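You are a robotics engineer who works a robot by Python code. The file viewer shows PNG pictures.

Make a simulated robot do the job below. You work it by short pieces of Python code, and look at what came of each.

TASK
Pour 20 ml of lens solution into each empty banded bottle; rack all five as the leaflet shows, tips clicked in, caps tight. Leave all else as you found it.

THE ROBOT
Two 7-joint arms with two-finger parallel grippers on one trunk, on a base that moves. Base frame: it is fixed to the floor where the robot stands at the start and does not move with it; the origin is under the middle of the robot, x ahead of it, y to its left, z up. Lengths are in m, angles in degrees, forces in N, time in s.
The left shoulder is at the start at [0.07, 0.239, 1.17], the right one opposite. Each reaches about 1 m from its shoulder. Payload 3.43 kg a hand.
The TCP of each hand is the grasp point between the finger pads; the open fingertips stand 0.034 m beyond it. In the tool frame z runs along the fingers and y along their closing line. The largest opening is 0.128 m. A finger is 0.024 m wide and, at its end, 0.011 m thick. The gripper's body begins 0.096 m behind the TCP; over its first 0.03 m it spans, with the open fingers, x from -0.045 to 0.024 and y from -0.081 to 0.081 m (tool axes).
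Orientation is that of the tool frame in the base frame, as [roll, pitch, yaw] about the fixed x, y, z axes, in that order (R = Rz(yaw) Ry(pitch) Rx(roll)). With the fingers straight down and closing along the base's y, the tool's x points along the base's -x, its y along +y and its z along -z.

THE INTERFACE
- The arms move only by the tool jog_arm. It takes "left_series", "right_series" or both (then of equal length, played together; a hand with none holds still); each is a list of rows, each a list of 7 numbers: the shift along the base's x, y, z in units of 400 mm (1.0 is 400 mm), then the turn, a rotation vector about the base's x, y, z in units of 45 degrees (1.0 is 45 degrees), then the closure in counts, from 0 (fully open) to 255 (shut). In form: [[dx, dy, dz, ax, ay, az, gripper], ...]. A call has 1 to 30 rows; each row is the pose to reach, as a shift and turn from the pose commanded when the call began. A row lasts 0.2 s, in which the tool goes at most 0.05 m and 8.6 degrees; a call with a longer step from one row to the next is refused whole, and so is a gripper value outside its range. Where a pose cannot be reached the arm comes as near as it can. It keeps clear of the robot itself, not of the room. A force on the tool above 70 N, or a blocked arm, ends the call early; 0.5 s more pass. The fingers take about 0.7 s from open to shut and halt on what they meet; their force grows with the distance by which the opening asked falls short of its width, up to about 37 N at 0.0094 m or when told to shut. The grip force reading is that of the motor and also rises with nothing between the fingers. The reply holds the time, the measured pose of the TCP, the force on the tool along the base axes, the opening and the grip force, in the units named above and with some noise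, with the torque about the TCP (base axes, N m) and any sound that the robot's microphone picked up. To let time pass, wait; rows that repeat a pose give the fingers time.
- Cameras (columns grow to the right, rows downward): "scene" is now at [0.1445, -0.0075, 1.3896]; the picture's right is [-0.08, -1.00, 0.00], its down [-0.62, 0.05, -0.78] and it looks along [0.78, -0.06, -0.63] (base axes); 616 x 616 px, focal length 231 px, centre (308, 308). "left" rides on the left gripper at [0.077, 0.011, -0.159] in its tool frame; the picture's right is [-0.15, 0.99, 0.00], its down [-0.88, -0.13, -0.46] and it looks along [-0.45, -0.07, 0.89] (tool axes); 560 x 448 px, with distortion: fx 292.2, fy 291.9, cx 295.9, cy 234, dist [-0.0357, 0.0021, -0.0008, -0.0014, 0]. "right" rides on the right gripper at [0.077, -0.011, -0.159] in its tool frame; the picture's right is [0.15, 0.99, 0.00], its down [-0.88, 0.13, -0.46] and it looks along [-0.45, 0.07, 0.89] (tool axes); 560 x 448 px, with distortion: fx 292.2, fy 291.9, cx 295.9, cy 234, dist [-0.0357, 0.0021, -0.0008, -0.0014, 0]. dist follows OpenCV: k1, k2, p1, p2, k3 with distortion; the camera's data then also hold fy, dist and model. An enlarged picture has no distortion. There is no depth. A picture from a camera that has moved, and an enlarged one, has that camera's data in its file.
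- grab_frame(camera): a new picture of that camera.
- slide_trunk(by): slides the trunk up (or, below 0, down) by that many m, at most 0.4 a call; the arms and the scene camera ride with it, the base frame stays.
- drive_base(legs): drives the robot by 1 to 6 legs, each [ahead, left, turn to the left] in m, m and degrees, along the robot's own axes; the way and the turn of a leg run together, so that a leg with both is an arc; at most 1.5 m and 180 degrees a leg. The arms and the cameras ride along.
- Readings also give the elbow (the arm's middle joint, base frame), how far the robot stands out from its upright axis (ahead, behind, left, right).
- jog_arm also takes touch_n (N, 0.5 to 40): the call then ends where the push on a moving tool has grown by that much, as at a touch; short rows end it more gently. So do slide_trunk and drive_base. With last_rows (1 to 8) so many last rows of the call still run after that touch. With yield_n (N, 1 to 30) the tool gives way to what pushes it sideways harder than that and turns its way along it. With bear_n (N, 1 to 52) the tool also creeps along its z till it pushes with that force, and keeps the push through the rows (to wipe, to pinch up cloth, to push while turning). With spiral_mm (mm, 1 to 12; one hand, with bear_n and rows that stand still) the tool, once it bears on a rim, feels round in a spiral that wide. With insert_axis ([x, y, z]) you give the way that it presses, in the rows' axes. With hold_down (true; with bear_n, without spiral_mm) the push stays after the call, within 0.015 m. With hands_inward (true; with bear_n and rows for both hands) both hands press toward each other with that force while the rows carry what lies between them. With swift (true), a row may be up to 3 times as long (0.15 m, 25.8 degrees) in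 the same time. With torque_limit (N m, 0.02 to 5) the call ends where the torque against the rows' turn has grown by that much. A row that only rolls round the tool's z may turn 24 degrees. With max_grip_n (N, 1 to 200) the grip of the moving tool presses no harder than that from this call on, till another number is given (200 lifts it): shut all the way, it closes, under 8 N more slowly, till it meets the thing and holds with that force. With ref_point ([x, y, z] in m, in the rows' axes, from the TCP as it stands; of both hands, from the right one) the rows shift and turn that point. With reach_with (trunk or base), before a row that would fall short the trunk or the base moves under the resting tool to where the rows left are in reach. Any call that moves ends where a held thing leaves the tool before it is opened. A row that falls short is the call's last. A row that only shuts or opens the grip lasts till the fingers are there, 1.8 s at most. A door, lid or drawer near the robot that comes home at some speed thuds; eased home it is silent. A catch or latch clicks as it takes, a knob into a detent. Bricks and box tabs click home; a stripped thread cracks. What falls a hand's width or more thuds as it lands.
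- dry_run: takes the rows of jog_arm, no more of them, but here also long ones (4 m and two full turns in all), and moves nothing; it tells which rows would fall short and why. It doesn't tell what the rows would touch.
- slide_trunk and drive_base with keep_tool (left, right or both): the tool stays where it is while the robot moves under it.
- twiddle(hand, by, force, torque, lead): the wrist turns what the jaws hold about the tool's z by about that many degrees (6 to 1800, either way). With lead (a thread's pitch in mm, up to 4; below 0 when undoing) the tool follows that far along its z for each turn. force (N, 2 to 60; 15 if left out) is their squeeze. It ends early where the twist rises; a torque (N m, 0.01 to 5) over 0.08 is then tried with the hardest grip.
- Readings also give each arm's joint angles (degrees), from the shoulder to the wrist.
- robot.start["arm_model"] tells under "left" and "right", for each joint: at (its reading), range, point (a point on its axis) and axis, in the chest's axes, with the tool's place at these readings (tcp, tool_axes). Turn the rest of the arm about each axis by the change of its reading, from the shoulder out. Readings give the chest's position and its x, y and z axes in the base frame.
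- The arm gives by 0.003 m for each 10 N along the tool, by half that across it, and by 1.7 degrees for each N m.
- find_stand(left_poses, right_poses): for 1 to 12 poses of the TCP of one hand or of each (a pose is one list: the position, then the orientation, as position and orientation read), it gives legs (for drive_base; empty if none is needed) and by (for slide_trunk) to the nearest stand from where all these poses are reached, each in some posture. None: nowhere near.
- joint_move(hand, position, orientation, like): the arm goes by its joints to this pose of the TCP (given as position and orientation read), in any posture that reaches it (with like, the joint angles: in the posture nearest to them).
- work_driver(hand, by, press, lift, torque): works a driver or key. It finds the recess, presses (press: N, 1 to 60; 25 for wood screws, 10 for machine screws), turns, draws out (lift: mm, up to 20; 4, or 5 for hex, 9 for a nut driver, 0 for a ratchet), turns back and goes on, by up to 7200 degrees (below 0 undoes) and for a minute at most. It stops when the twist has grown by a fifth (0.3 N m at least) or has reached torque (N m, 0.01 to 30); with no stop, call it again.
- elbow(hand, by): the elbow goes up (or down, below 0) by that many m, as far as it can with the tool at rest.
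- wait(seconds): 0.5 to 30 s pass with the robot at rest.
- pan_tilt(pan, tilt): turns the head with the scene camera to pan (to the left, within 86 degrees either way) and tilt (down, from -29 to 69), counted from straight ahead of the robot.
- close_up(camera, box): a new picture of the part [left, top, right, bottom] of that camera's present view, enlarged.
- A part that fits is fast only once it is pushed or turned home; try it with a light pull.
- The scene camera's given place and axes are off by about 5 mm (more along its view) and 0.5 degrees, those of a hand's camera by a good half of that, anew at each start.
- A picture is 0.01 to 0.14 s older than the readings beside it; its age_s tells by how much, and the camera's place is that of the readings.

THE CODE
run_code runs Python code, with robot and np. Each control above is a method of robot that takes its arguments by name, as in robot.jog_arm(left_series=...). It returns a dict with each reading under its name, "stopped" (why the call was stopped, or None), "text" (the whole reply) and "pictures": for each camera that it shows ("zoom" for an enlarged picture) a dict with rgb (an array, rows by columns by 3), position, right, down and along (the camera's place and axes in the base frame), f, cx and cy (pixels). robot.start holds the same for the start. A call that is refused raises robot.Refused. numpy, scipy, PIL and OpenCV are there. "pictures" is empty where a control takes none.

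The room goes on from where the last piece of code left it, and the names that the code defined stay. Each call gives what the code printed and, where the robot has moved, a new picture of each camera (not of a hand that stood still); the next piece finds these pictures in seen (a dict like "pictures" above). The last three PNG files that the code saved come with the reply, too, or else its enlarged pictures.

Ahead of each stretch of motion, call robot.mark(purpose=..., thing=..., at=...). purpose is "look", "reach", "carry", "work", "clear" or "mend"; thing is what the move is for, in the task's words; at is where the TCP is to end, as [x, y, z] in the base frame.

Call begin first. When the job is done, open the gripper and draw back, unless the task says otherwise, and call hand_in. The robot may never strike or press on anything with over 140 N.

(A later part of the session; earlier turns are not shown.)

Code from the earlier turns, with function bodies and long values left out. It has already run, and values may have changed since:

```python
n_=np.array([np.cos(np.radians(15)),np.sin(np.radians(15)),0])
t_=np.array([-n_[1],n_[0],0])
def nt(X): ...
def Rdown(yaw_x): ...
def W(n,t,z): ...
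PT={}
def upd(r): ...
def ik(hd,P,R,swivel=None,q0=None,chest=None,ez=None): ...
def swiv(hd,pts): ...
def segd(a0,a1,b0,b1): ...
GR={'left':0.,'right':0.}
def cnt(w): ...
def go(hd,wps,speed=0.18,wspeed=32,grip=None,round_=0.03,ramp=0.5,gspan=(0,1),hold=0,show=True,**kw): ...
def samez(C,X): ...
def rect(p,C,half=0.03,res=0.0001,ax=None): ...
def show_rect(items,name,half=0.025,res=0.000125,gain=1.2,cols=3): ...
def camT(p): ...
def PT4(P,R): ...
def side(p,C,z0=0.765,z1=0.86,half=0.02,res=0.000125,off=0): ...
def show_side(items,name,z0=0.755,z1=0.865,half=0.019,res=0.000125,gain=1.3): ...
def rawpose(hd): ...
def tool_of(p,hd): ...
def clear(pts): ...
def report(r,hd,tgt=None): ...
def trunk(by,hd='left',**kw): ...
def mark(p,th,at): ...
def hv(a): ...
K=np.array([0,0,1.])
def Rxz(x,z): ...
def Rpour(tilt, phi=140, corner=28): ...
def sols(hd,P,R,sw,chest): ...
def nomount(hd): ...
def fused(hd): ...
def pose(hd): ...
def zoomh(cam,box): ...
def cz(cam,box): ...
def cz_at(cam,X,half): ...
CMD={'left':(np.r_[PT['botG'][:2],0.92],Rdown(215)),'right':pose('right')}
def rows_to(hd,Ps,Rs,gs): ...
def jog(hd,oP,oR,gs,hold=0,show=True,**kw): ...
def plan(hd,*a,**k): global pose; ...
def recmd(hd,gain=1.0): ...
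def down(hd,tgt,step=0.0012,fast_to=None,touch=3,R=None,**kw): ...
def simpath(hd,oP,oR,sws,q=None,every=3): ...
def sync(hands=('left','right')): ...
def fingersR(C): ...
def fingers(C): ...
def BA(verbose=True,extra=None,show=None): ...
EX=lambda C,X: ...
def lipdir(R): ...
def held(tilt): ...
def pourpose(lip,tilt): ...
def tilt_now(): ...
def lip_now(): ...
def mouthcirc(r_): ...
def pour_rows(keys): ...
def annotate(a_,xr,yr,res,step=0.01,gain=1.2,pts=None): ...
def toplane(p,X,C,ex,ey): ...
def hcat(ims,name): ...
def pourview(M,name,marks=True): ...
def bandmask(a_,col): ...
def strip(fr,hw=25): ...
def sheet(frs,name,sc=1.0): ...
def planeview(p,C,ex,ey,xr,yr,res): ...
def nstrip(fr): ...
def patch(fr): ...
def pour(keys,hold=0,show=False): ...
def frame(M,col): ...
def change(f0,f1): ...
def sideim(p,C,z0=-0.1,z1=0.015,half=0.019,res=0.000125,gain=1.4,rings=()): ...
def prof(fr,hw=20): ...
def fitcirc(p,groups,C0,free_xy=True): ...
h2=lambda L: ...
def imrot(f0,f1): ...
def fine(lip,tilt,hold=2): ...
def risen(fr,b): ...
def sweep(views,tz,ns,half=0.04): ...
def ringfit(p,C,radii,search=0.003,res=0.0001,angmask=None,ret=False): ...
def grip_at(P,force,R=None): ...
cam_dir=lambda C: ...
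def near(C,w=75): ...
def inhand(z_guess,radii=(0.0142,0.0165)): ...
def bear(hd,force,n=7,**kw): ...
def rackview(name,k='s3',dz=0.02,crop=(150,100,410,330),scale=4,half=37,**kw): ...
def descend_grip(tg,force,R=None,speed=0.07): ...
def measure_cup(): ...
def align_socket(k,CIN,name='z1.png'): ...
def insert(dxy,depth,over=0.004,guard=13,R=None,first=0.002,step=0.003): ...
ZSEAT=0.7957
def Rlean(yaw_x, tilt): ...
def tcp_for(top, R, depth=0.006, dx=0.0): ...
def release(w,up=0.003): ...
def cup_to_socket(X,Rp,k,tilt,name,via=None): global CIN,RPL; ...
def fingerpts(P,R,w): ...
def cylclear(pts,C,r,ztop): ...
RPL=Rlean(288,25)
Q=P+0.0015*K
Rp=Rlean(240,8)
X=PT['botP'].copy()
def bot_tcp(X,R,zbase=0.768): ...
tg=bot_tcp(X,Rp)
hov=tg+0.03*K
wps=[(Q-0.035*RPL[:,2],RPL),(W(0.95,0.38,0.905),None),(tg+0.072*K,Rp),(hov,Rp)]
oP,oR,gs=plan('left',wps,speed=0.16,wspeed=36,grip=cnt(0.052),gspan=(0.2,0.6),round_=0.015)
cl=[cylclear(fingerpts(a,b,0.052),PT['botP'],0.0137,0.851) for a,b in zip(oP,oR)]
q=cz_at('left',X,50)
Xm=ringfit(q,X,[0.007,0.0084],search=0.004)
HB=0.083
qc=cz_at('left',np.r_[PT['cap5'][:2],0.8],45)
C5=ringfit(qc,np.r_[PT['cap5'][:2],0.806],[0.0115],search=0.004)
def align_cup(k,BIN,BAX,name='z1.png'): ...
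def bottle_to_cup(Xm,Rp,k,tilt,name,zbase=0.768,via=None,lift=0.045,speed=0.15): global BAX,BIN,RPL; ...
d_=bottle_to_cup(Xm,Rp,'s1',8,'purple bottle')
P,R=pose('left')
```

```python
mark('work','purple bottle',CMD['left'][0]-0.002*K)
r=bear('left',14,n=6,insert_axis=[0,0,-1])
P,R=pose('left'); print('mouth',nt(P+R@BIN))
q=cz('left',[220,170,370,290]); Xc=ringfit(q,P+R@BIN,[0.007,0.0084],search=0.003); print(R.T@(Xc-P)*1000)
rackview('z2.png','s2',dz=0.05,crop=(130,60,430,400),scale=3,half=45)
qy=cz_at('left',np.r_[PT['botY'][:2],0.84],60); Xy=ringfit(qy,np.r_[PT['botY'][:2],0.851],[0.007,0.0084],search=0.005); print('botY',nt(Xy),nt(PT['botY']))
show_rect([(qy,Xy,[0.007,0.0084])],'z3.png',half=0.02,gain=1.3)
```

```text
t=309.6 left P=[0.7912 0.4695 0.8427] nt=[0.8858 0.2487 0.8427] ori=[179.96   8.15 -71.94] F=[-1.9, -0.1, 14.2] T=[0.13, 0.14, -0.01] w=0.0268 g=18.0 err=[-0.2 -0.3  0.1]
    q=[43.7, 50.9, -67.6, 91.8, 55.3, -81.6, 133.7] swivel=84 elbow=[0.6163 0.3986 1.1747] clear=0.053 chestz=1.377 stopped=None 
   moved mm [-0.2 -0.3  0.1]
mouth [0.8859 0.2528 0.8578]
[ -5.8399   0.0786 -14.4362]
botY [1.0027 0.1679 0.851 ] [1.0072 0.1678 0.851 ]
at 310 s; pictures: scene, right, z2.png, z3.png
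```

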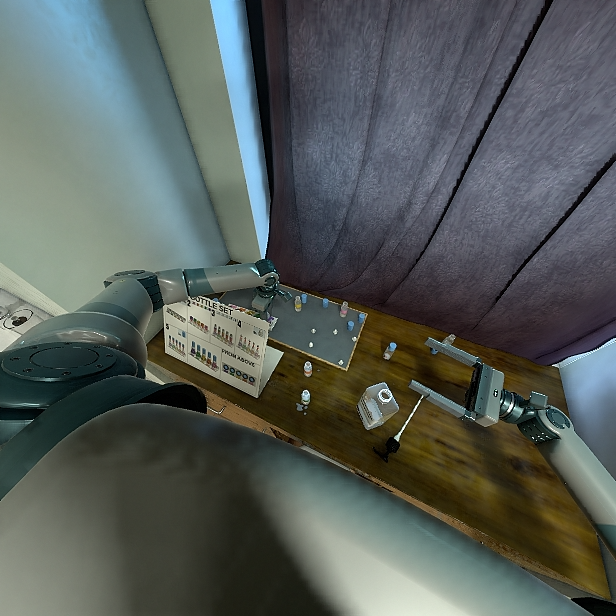

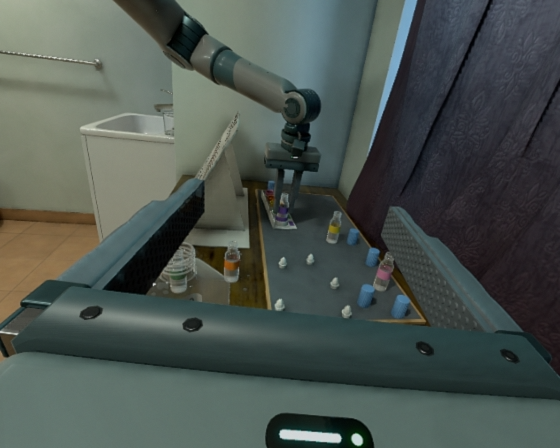

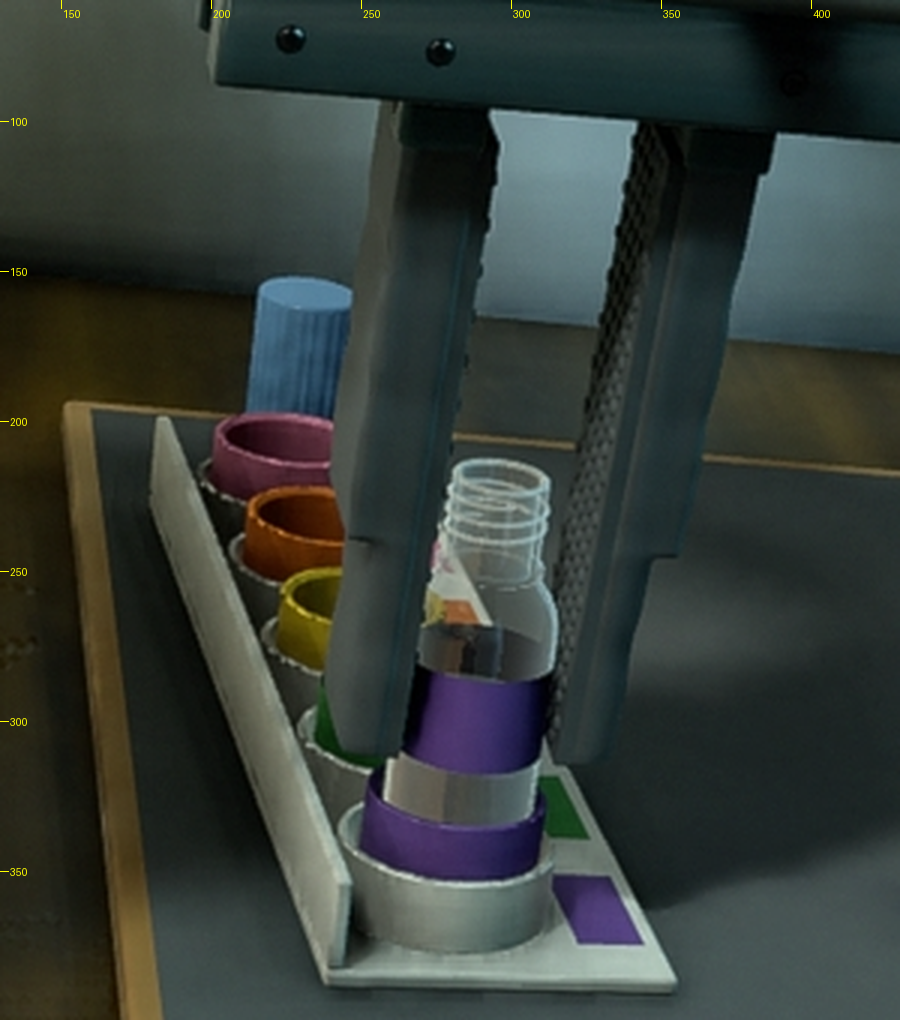

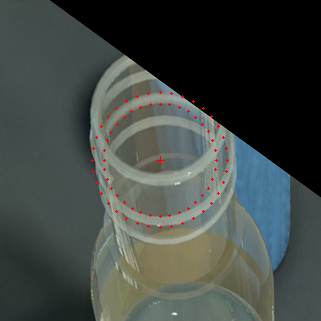

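```python
ZM=0.8577
OBST={}
def obst_now():
    O=[]
    for k,v in OBST.items(): O.append((k,)+v)
    return O
for k in ['cap1','cap2','cap3','cap4','cap5']: OBST[k]=(PT[k],0.012,0.806)
for k in ['tipA','tipB','tipC','tipD','tipE']: OBST[k]=(PT[k],0.0085,0.7925)
OBST['botY']=(PT['botY'],0.0137,0.851); OBST['botK']=(PT['botK'],0.0137,0.851); OBST['gM']=(PT['gM'],0.0137,0.843); OBST['oM']=(PT['oM'],0.0137,0.843); OBST['s1']=(PT['s1'],0.0137,ZM)
def pathclear(oP,oR,gs,skip=(),w=None):
    out={}
    for i,(a,b,g) in enumerate(zip(oP,oR,gs)):
        pts=fingerpts(a,b,(0.128*(1-g/255) if w is None else w))
        for k,(C,r_,zt) in OBST.items():
            if k in skip: continue
            c=cylclear(pts,C,r_,zt)
            if c<out.get(k,(1,))[0]: out[k]=(round(c,4),i)
    return {k:v for k,v in out.items() if v[0]<0.03}
def let_go(w,name,hd='left'):
    P,R=CMD[hd]; Pm=pose(hd)[0]; Q=np.r_[P[:2],max(P[2],Pm[2]-0.0003)]
    mark('clear',name,Q+0.05*K)
    return jog(hd,[Q,Q,Q],[R]*3,[GR[hd],cnt(w),cnt(w)],show=False)
let_go(0.046,'purple bottle')
Rp=Rdown(238); X=np.r_[PT['botY'][:2],0.851]; tg=bot_tcp(X,Rp); hov=tg+0.03*K; P=CMD['left'][0]
print(ik('left',tg,Rp,88)[:2])
wps=[(P+0.052*K-0.012*t_,RPL),(tg+0.07*K,Rp),(hov,Rp)]
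oP,oR,gs=plan('left',wps,speed=0.16,wspeed=36,grip=cnt(0.05),gspan=(0.2,0.6),round_=0.02)
pc=pathclear(list(oP)+[tg],list(oR)+[Rp],list(gs)+[gs[-1]]); print(len(oP),pc)
assert min(v[0] for v in pc.values())>0.006
mark('reach','yellow bottle',tg)
r=jog('left',oP,oR,gs,hold=2); recmd('left',0.8)
q=cz_at('left',X,50); Xm=ringfit(q,X,[0.007,0.0084],search=0.004); print((nt(Xm)-nt(X))*1000)
show_rect([(q,Xm,[0.007,0.0084])],'z1.png',half=0.02,gain=1.5)
```

```text
(array([ 59.7988,  35.3203, -83.0739,  64.5963,  71.9599, -70.0586,  74.7166]), np.float64(0.0006563389136861275))
13 {'cap1': (0.0125, 13), 'botY': (0.0113, 12), 's1': (0.0061, 3)}
t=313.6 left P=[0.9291 0.4235 0.865 ] nt=[1.0071 0.1686 0.865 ] ori=[-179.92   -0.13 -122.17] F=[0.3, -0.1, 0.2] T=[0.02, 0.0, -0.01] w=0.0499 g=0.0 err=[-0.3  0.8 -1. ]
    q=[55.2, 36.8, -69.7, 70.3, 64.8, -79.1, 74.6] swivel=77 elbow=[0.7083 0.3161 1.1815] clear=0.091 chestz=1.3777 stopped=None 
[0.4 0.5 0. ]
at 314 s; pictures: scene, right, left, z1.png
```

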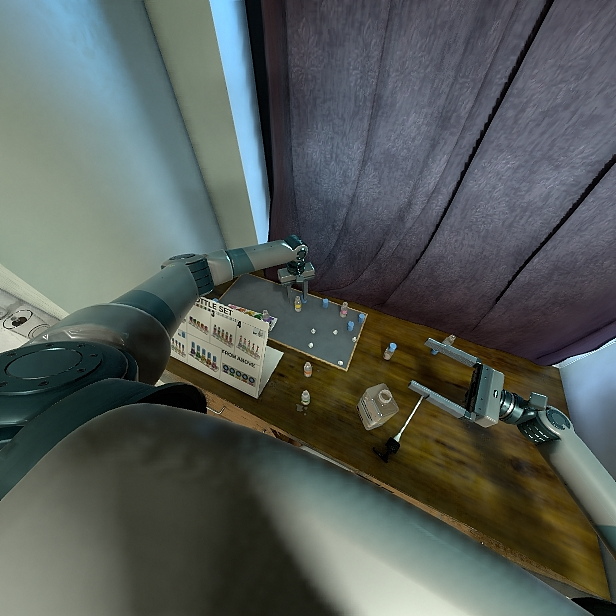

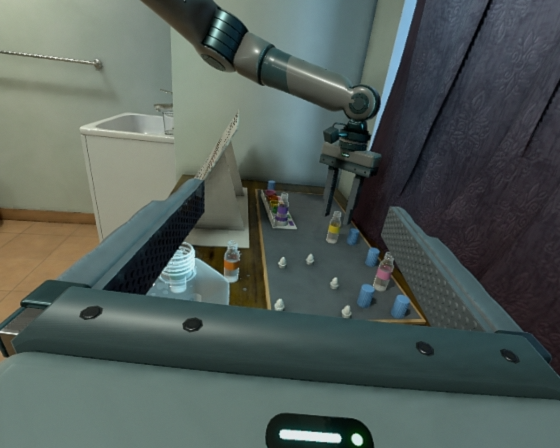

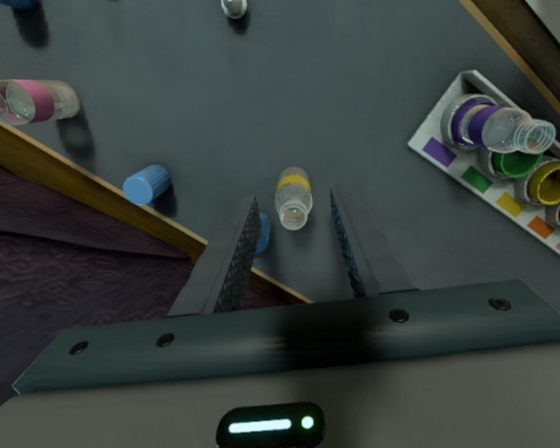

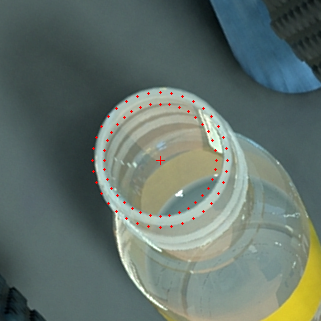

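```python
del OBST['botY']
d_=bottle_to_cup(Xm,Rp,'s3',0,'yellow bottle',via=[(W(0.975,0.30,0.885),None)])
rackview('z2.png','s2',dz=0.05,crop=(130,60,430,400),scale=3,half=45)
```

```text
t=316.5 left P=[0.9289 0.4227 0.8351] nt=[1.0066 0.1679 0.8351] ori=[ 179.86    0.01 -122.23] F=[0.1, -0.9, -0.2] T=[0.0, 0.03, 0.0] w=0.0272 g=17.9 err=[-0.8 -0.6 -0.9]
    q=[54.2, 35.2, -71.5, 66.6, 64.5, -75.7, 73.5] swivel=79 elbow=[0.71   0.3055 1.1713] clear=0.076 chestz=1.3774 stopped=None 
mouth in tool [ -1.7062  -0.3015 -15.8512]
t=319.8 left P=[0.7613 0.5594 0.8713] nt=[0.8802 0.3433 0.8713] ori=[179.85   0.19 -71.86] F=[0.0, -0.4, 0.4] T=[0.03, 0.04, 0.02] w=0.0272 g=17.5 err=[ 1.3 -0.   0.5]
    q=[42.5, 61.2, -62.9, 87.5, 68.9, -73.6, 117.8] swivel=90 elbow=[0.5736 0.4493 1.2146] clear=0.08 chestz=1.3753 stopped=None 
s3 cup vs map [-0.9 -0.1  0. ] mouth in tool [ -1.1455   0.4302 -15.8512] cup-bottom [-1.4  0.6 -8.5]
at 320 s; pictures: scene, right, left, z1.png, z2.png
```

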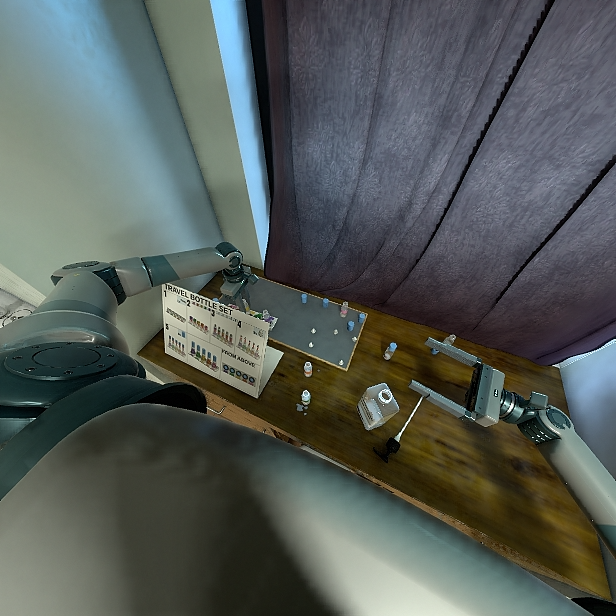

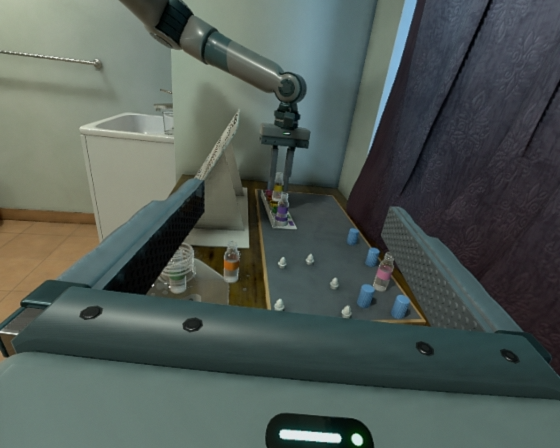

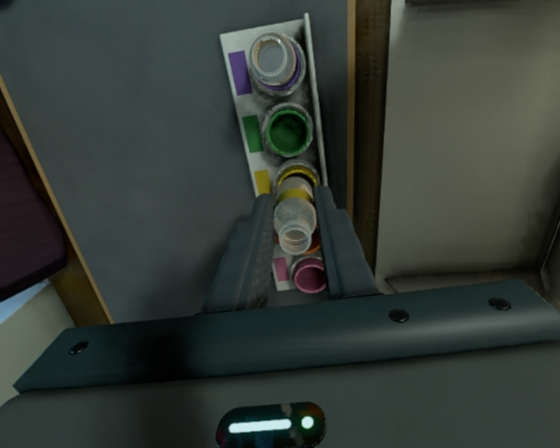

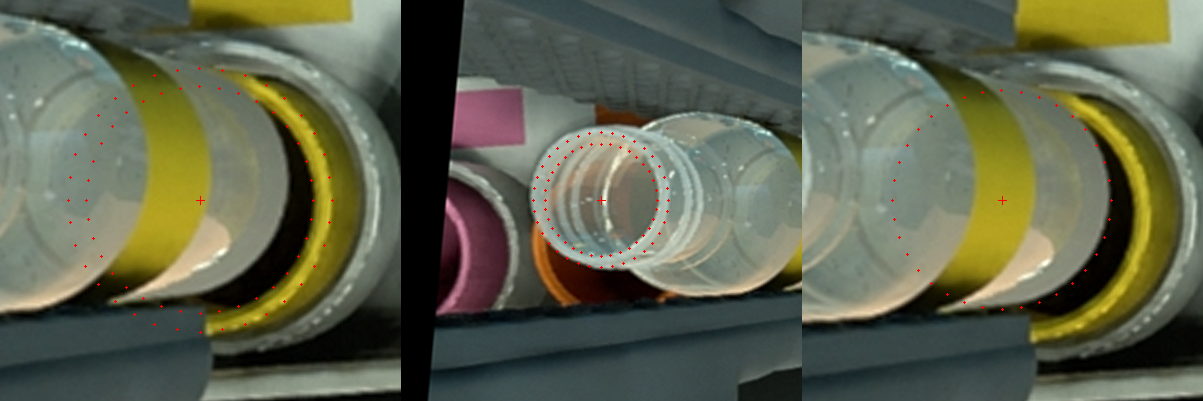

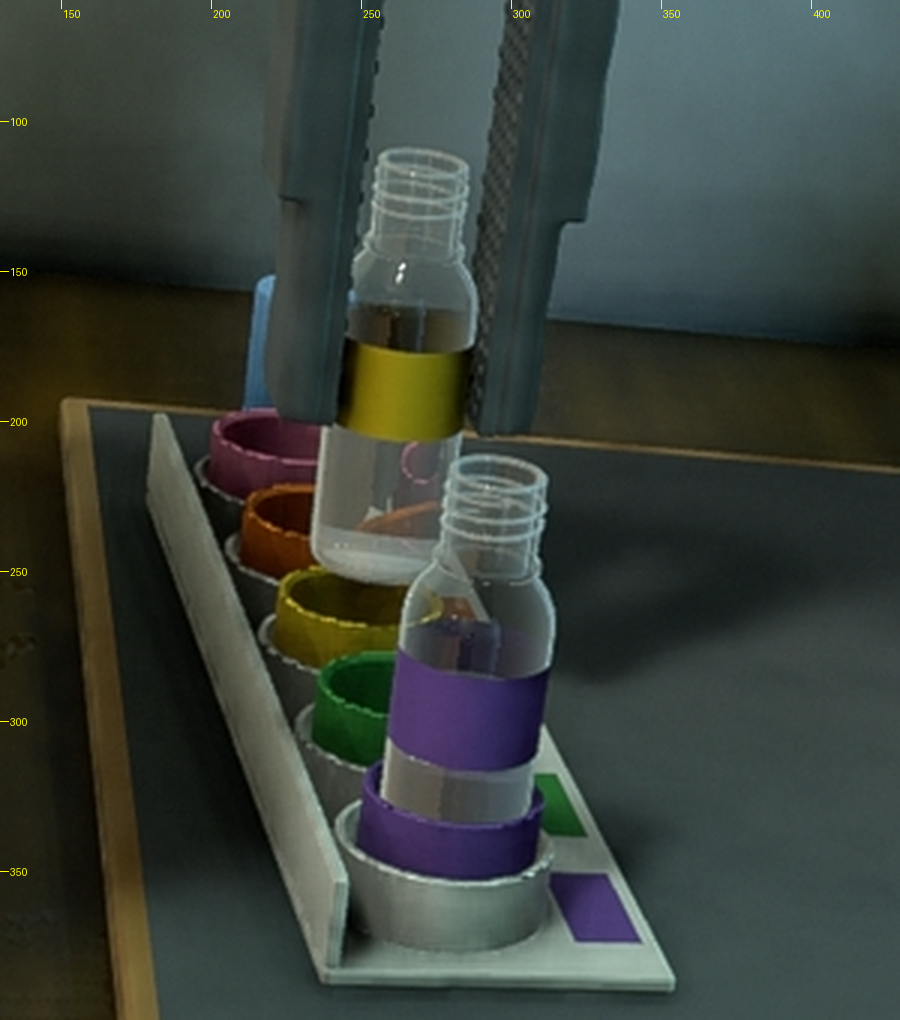

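```python
def seat_bottle(dcor,name,k):
    P,R=pose('left'); depth=(P+R@BIN)[2]-ZM
    mark('carry',name,CMD['left'][0]+np.r_[dcor[:2],-depth])
    r=insert(dcor,depth,over=0.002,guard=5,R=RPL,step=0.004)
    P,R=pose('left'); M=P+R@BIN; print('mouth',nt(M)); OBST[k]=(M,0.0137,ZM)
    return M[2]<ZM+0.0022
def reach_bottle(X,Rp,name,zbase=0.768,via=None,wspeed=36,speed=0.18):
    X=np.r_[X[:2],zbase+HB]; tg=bot_tcp(X,Rp,zbase); hov=tg+0.03*K; P=CMD['left'][0]
    wps=[(P+0.062*K,CMD['left'][1])]+(via or [])+[(tg+0.072*K,Rp),(hov,Rp)]
    oP,oR,gs=plan('left',wps,speed=speed,wspeed=wspeed,grip=cnt(0.05),gspan=(0.2,0.6),round_=0.015)
    pc=pathclear(list(oP)+[tg],list(oR)+[Rp],list(gs)+[gs[-1]]); print(len(oP),pc)
    assert min(v[0] for v in pc.values())>0.006
    mark('reach',name,tg)
    r=jog('left',oP,oR,gs,hold=2); recmd('left',0.8)
    q=cz_at('left',X,50); Xm=ringfit(q,X,[0.007,0.0084],search=0.004); print((nt(Xm)-nt(X))*1000)
    show_rect([(q,Xm,[0.007,0.0084])],'z1.png',half=0.02,gain=1.5); return Xm
ok=seat_bottle(-0.0019*n_+0.0005*t_,'yellow bottle','s3')
if ok:
    let_go(0.046,'yellow bottle')
    rackview('z2.png','s2',dz=0.05,crop=(130,60,430,400),scale=3,half=45)
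    Rp=Rlean(218,8); print(ik('left',bot_tcp(PT['botK'],Rp),Rp,80)[:2])
    Xm=reach_bottle(PT['botK'],Rp,'pink bottle',via=[(W(0.96,0.24,0.915),None)])
```

```text
t=322.2 left P=[0.759  0.5588 0.8425] nt=[0.8778 0.3433 0.8425] ori=[179.84   0.17 -71.97] F=[0.2, -0.1, 3.0] T=[-0.01, 0.0, -0.03] w=0.0272 g=17.3 err=[-0.1 -0.7  2.8]
    q=[40.5, 59.6, -63.2, 84.4, 67.8, -70.9, 116.6] swivel=90 elbow=[0.5737 0.4423 1.2015] clear=0.056 chestz=1.3754 stopped=None 
   went down 28.8 of 29.5
mouth [0.878  0.345  0.8584]
(array([ 61.4657,  15.0642, -84.718 ,  57.1392,  59.8468, -70.6059,  70.2427]), np.float64(0.0005593664826741062))
17 {'cap4': (0.0277, 17), 'botK': (0.0113, 15), 's1': (0.0221, 5), 's3': (0.0093, 1)}
t=327.8 left P=[1.019  0.2482 0.8661] nt=[ 1.0485 -0.0239  0.8661] ori=[ 179.9     7.91 -142.05] F=[0.4, -0.6, 0.2] T=[-0.05, -0.01, -0.02] w=0.0502 g=0.0 err=[-4.1  0.5  0.3]
    q=[59.9, 17.9, -77.3, 65.2, 55.1, -77.8, 71.6] swivel=73 elbow=[0.7699 0.1841 1.1744] clear=0.091 chestz=1.3766 stopped=None 
[2.9 0.6 0. ]
at 328 s; pictures: scene, right, left, z2.png, z1.png
```

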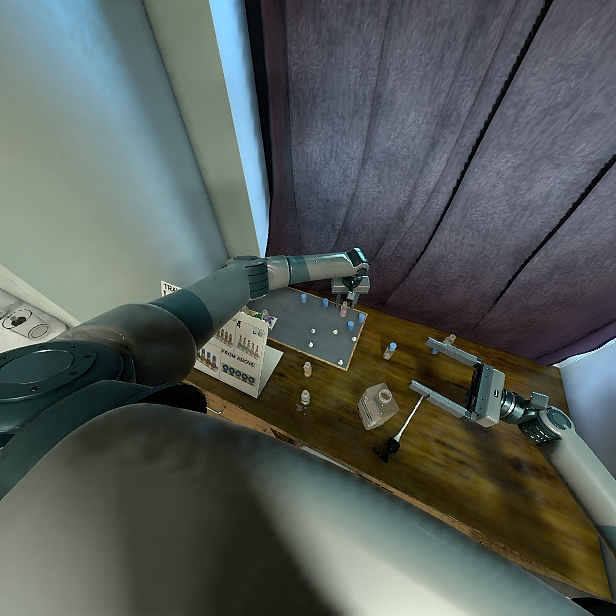

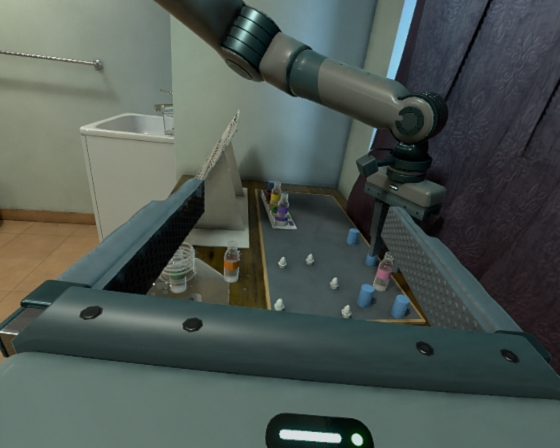

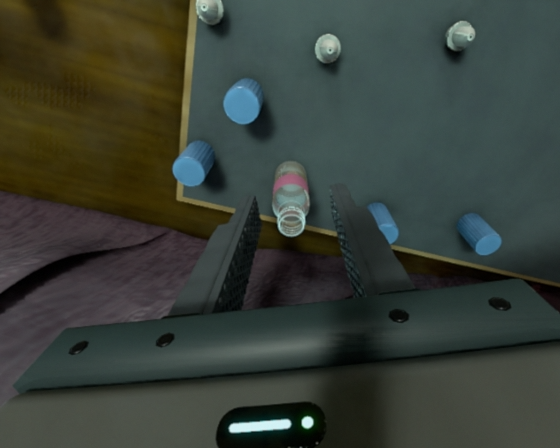

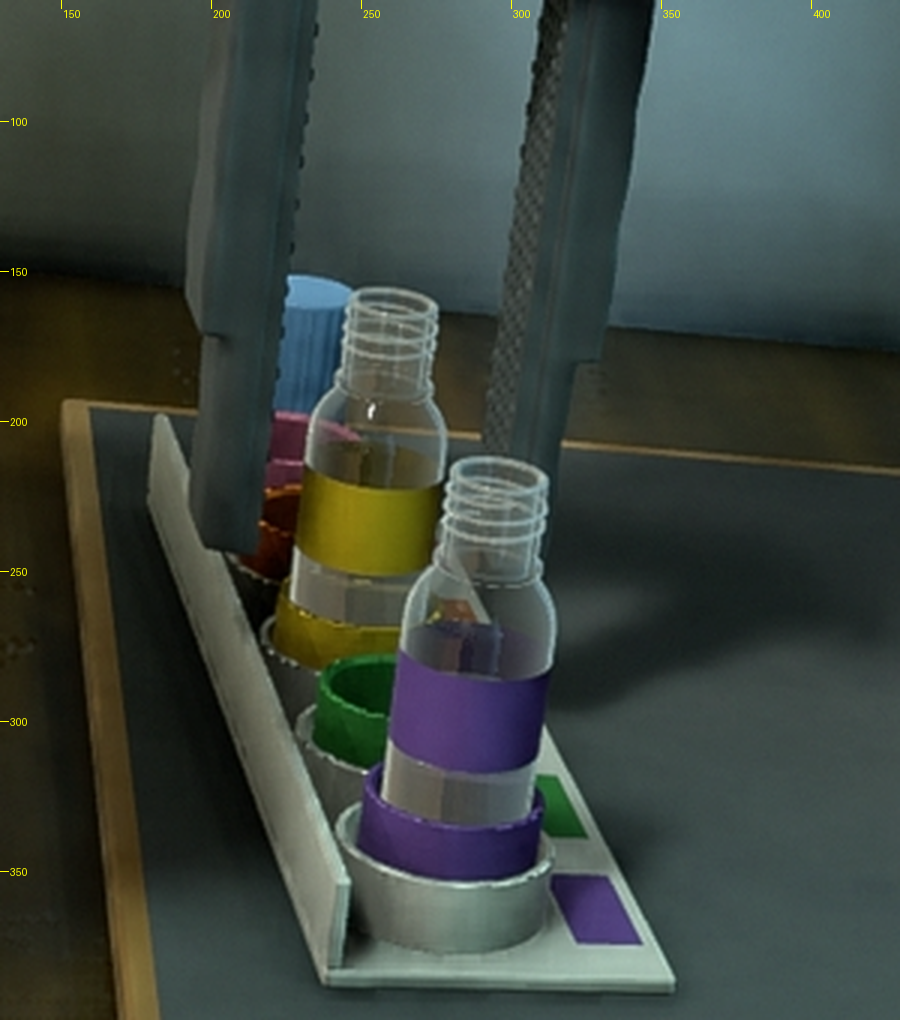

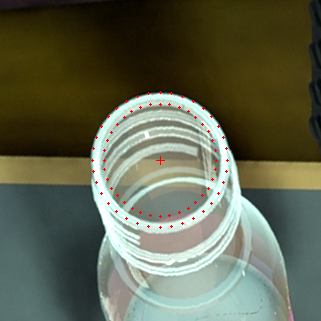

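```python
OB1={}; items=[]
for k in ['cap1','cap3','cap4']:
    qc=cz_at('left',np.r_[PT[k][:2],0.8],42); C=ringfit(qc,np.r_[PT[k][:2],0.806],[0.0115],search=0.005); print(k,(nt(C)-nt(PT[k]))*1000); OB1[k]=(qc,C); items.append((qc,C,[0.0115]))
for k in ['tipC','tipD','tipE']:
    qc=cz_at('left',np.r_[PT[k][:2],0.78],38); OB1[k]=(qc,None); items.append((qc,np.r_[PT[k][:2],0.7925],[0.002]))
show_rect(items,'z3.png',half=0.02,gain=1.0)
del OBST['botK']
d_=bottle_to_cup(Xm,Rp,'s5',8,'pink bottle',via=[(W(1.0,0.15,0.89),None),(W(0.965,0.36,0.89),Rlean(288,8))],lift=0.05,speed=0.18)
rackview('z2.png','s2',dz=0.05,crop=(130,60,430,400),scale=3,half=45)
```

```text
cap1 [ 2.3  1.5 -0.2]
cap3 [ 1.8  0.8 -0.1]
cap4 [ 1.7  0.3 -0.1]
t=330.7 left P=[1.0269 0.2477 0.8365] nt=[ 1.056  -0.0265  0.8365] ori=[-179.87    8.24 -141.94] F=[0.3, 0.3, -0.9] T=[0.03, 0.0, -0.02] w=0.0268 g=17.6 err=[ 1.1 -1.4  0.7]
    q=[58.8, 15.4, -78.5, 58.7, 54.8, -73.3, 69.2] swivel=74 elbow=[0.7676 0.1664 1.1654] clear=0.082 chestz=1.3772 stopped=None 
mouth in tool [ -4.2498  -0.4299 -14.0495]
t=336.0 left P=[0.733  0.6435 0.8703] nt=[0.8746 0.4319 0.8703] ori=[-179.95    8.03  -72.13] F=[-0.8, 0.3, -0.4] T=[-0.04, 0.01, 0.01] w=0.0268 g=17.7 err=[ 2.6 -2.2 -1.9]
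    q=[42.6, 64.1, -63.7, 81.6, 65.0, -72.9, 112.0] swivel=93 elbow=[0.5628 0.4601 1.2313] clear=0.082 chestz=1.3784 stopped=None 
s5 cup vs map [ 0.6 -2.   0. ] mouth in tool [ -3.1719  -0.1752 -14.2018] cup-bottom [-1.   2.2 -6.1]
at 336 s; pictures: scene, right, left, z3.png, z1.png, z2.png
```

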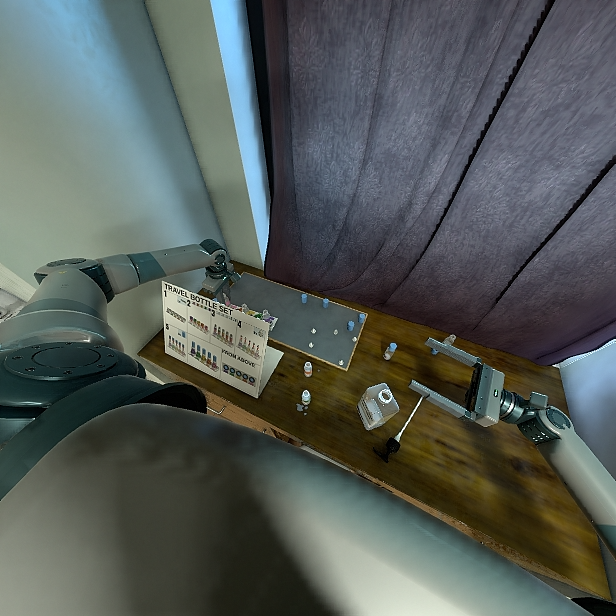

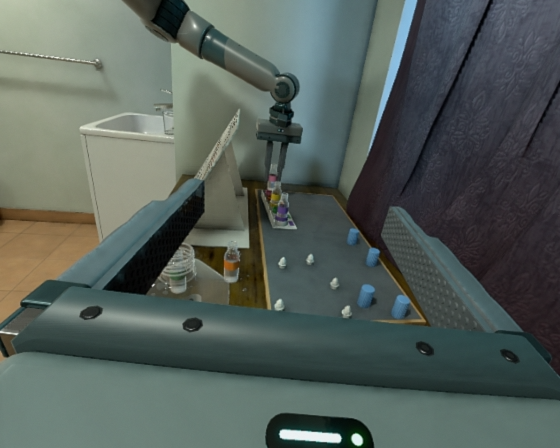

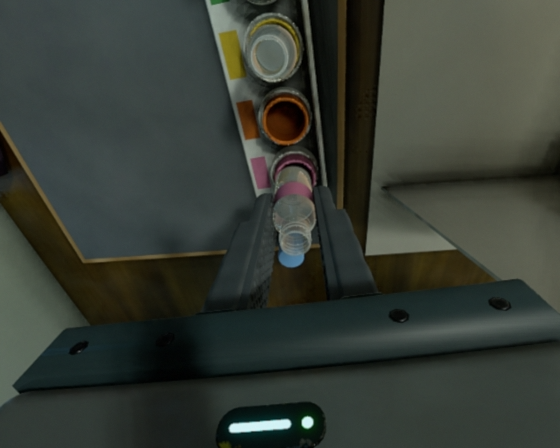

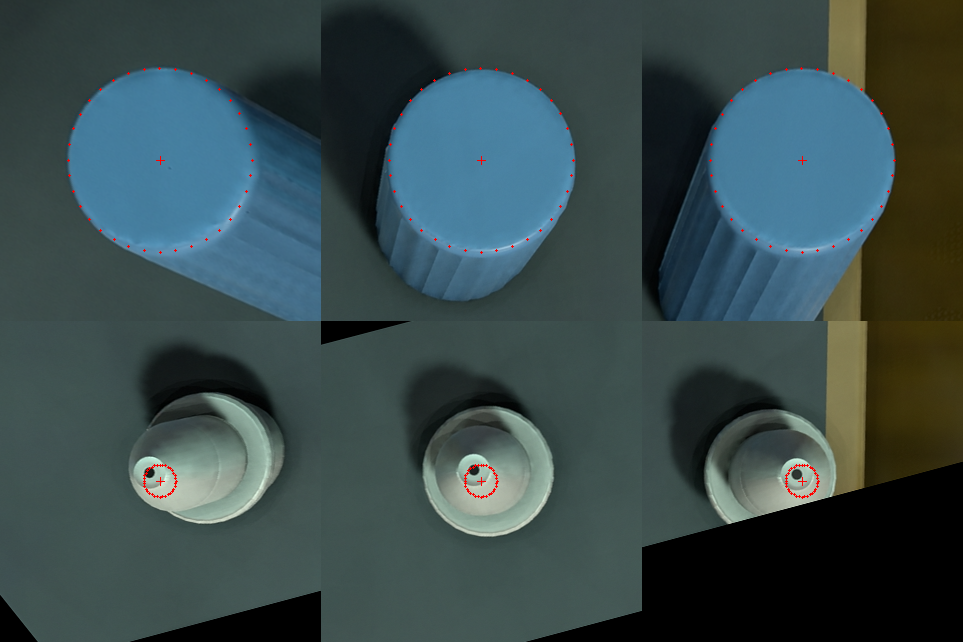

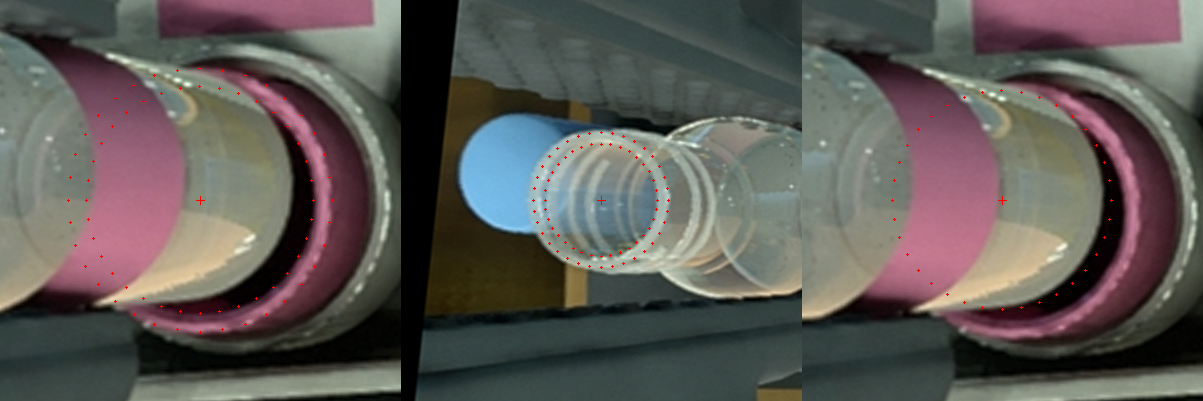

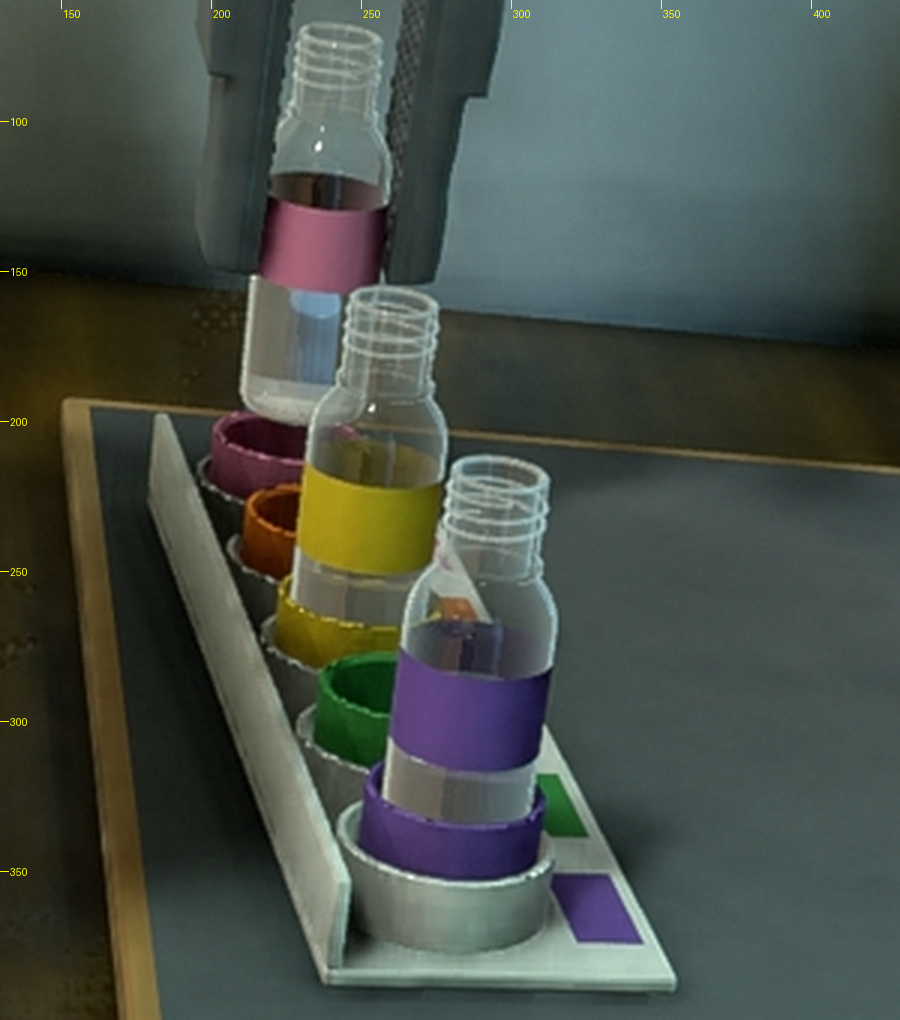

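```python
for k in ['cap1','cap3','cap4']: PT[k]=np.r_[(OB1[k][1]-0.0005*n_)[:2],0.806]; OBST[k]=(PT[k],0.012,0.806)
ok=seat_bottle(-0.0011*n_+0.0013*t_,'pink bottle','s5')
Rp=Rdown(228)
for sw in (65,75,85):
    q,e,pts=ik('left',bot_tcp(PT['oM'],Rp,0.7597),Rp,sw); print(sw,q.round(0),clear(pts))
if ok:
    let_go(0.046,'pink bottle')
    rackview('z2.png','s2',dz=0.05,crop=(130,60,430,400),scale=3,half=45)
    Xm=reach_bottle(PT['oM'],Rp,'orange bottle',zbase=0.7597,via=[(W(0.91,0.24,0.925),None),(W(0.87,0.06,0.92),None)])
```

```text
t=338.5 left P=[0.7313 0.647  0.8428] nt=[0.8739 0.4357 0.8428] ori=[179.96   7.97 -71.6 ] F=[-0.3, 0.0, -0.4] T=[-0.02, 0.01, 0.02] w=0.0268 g=17.9 err=[0.3 2.1 1.2]
    q=[40.9, 62.1, -63.9, 78.0, 64.2, -70.4, 111.2] swivel=94 elbow=[0.5667 0.4525 1.2169] clear=0.059 chestz=1.3784 stopped=None 
   went down 27.5 of 27.1
mouth [0.8742 0.438  0.8573]
65 [ 32.  37. -69. 114.  43. -91. 101.] 0.026
75 [ 41.  38. -81. 114.  47. -85. 108.] 0.027
85 [ 51.  39. -93. 114.  50. -78. 114.] 0.034
20 {'oM': (0.0113, 20), 's3': (0.0215, 4), 's5': (0.008, 1)}
t=344.5 left P=[0.7288 0.2093 0.8594] nt=[0.7582 0.0135 0.8594] ori=[-179.93   -0.08 -131.72] F=[0.5, 0.3, 0.4] T=[0.02, 0.01, 0.02] w=0.0502 g=0.0 err=[2.1 1.5 1.7]
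    q=[42.8, 39.8, -78.5, 118.2, 49.2, -88.6, 109.1] swivel=74 elbow=[0.6477 0.3358 1.1252] clear=0.049 chestz=1.3763 stopped=None 
[ 1.2 -0.4  0. ]
at 344 s; pictures: scene, right, left, z2.png, z1.png
```

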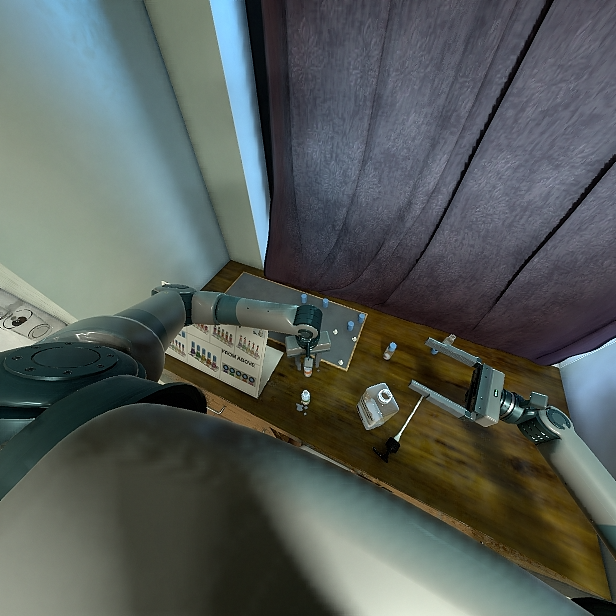

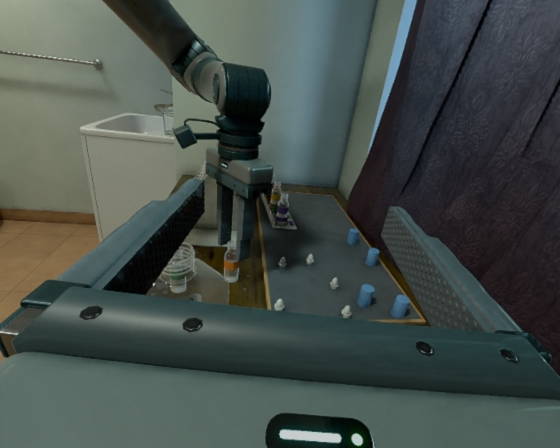

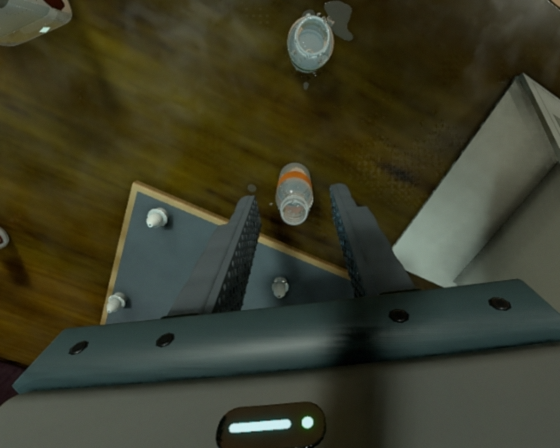

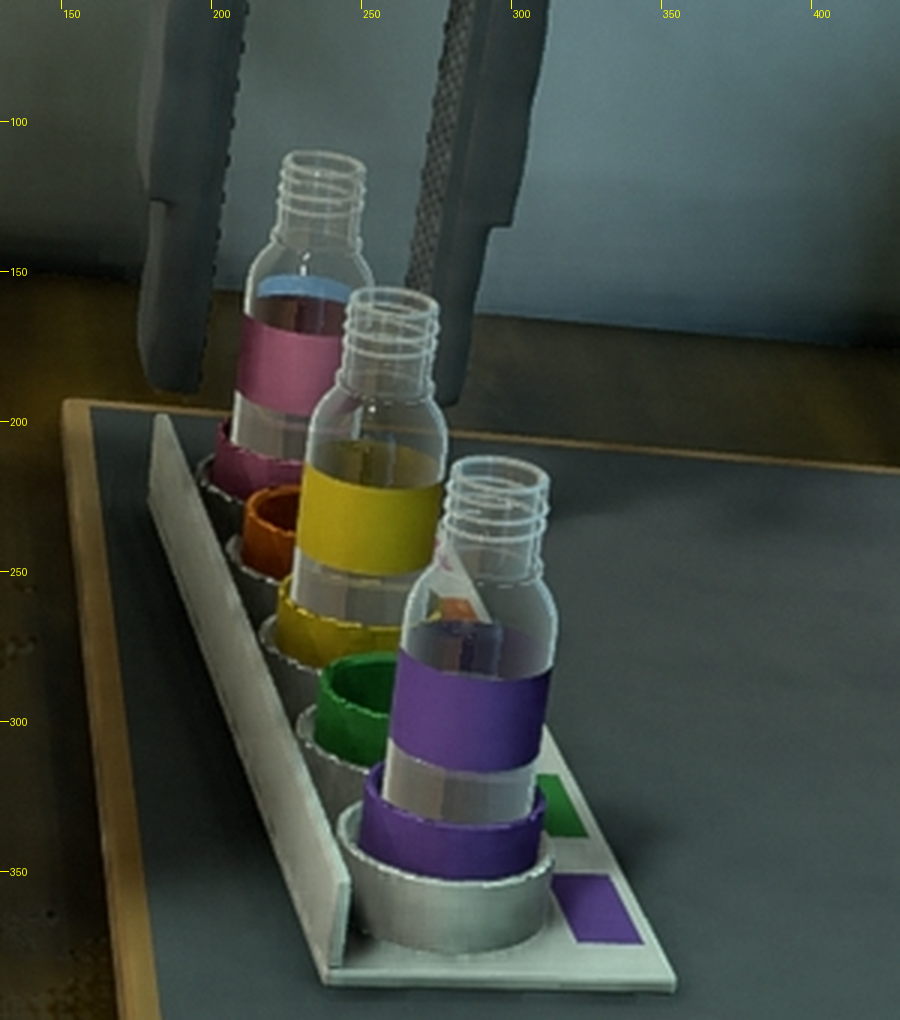

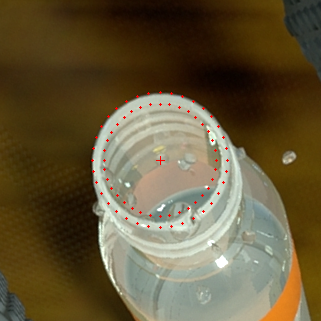

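```python
del OBST['oM']
qg=cz_at('left',np.r_[PT['gM'][:2],0.843],40); Xg=ringfit(qg,np.r_[PT['gM'][:2],0.8427],[0.007,0.0084],search=0.004); print('gM',nt(Xg),nt(PT['gM']))
def precheck(Xm,Rp,k,tilt,zbase,via,lift):
    tg=bot_tcp(Xm,Rp,zbase); RP=Rlean(288,tilt); hover=np.r_[PT[k][:2],ZSEAT+0.008+HB-0.015]
    keep=CMD['left']; CMD['left']=(tg,Rp)
    oP,oR,gs=plan('left',[(tg+lift*K,Rp)]+via+[(hover+0.012*K+0.05*n_,RP),(hover+0.012*K,RP),(hover,None)],speed=0.17,round_=0.015); CMD['left']=keep
    pc=pathclear(oP,oR,gs,w=0.027); 
    bc={kk:round(min(np.linalg.norm((a-C)[:2])-r_-0.0137 if a[2]-0.07<zt+0.005 else 1 for a in oP),4) for kk,(C,r_,zt) in OBST.items()}
    print(len(oP),pc,{a:b for a,b in bc.items() if b<0.04}); assert min([v[0] for v in pc.values()]+list(bc.values()))>0.01
via=[(W(0.86,0.05,0.895),None),(W(0.965,0.20,0.89),None),(W(0.955,0.34,0.885),Rdown(288))]
precheck(Xm,Rp,'s4',0,0.7597,via,0.06)
d_=bottle_to_cup(Xm,Rp,'s4',0,'orange bottle',zbase=0.7597,via=via,lift=0.06,speed=0.17)
rackview('z2.png','s2',dz=0.05,crop=(130,60,430,400),scale=3,half=45)
```

```text
gM [ 0.6647 -0.0208  0.8427] [ 0.6634 -0.0201  0.843 ]
21 {'s3': (0.0198, 18), 's5': (0.0219, 18)} {'s3': np.float64(0.0188), 's5': np.float64(0.0195)}
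t=347.1 left P=[0.7256 0.2096 0.8271] nt=[0.7551 0.0147 0.8271] ori=[ 179.9    -0.22 -131.77] F=[0.3, -0.7, 0.0] T=[0.0, 0.03, 0.01] w=0.0273 g=18.2 err=[-2.4  2.  -0.6]
    q=[41.1, 39.1, -80.2, 114.5, 47.0, -85.2, 107.8] swivel=75 elbow=[0.6416 0.3315 1.115 ] clear=0.028 chestz=1.3762 stopped=None 
mouth in tool [ -0.2781  -0.6031 -15.5724]
t=352.6 left P=[0.7438 0.6051 0.8732] nt=[0.8751 0.392  0.8732] ori=[179.91   0.31 -72.18] F=[0.0, -0.4, 0.4] T=[0.01, -0.01, -0.01] w=0.0273 g=18.5 err=[-0.8  1.   2.1]
    q=[40.2, 63.2, -59.5, 83.0, 70.7, -72.7, 110.5] swivel=90 elbow=[0.5607 0.4569 1.2226] clear=0.082 chestz=1.3784 stopped=None 
s4 cup vs map [-0.9 -0.1  0. ] mouth in tool [  0.4456  -1.0681 -15.5771] cup-bottom [ -0.9  -1.2 -10.1]
at 353 s; pictures: scene, right, left, z1.png, z2.png
```

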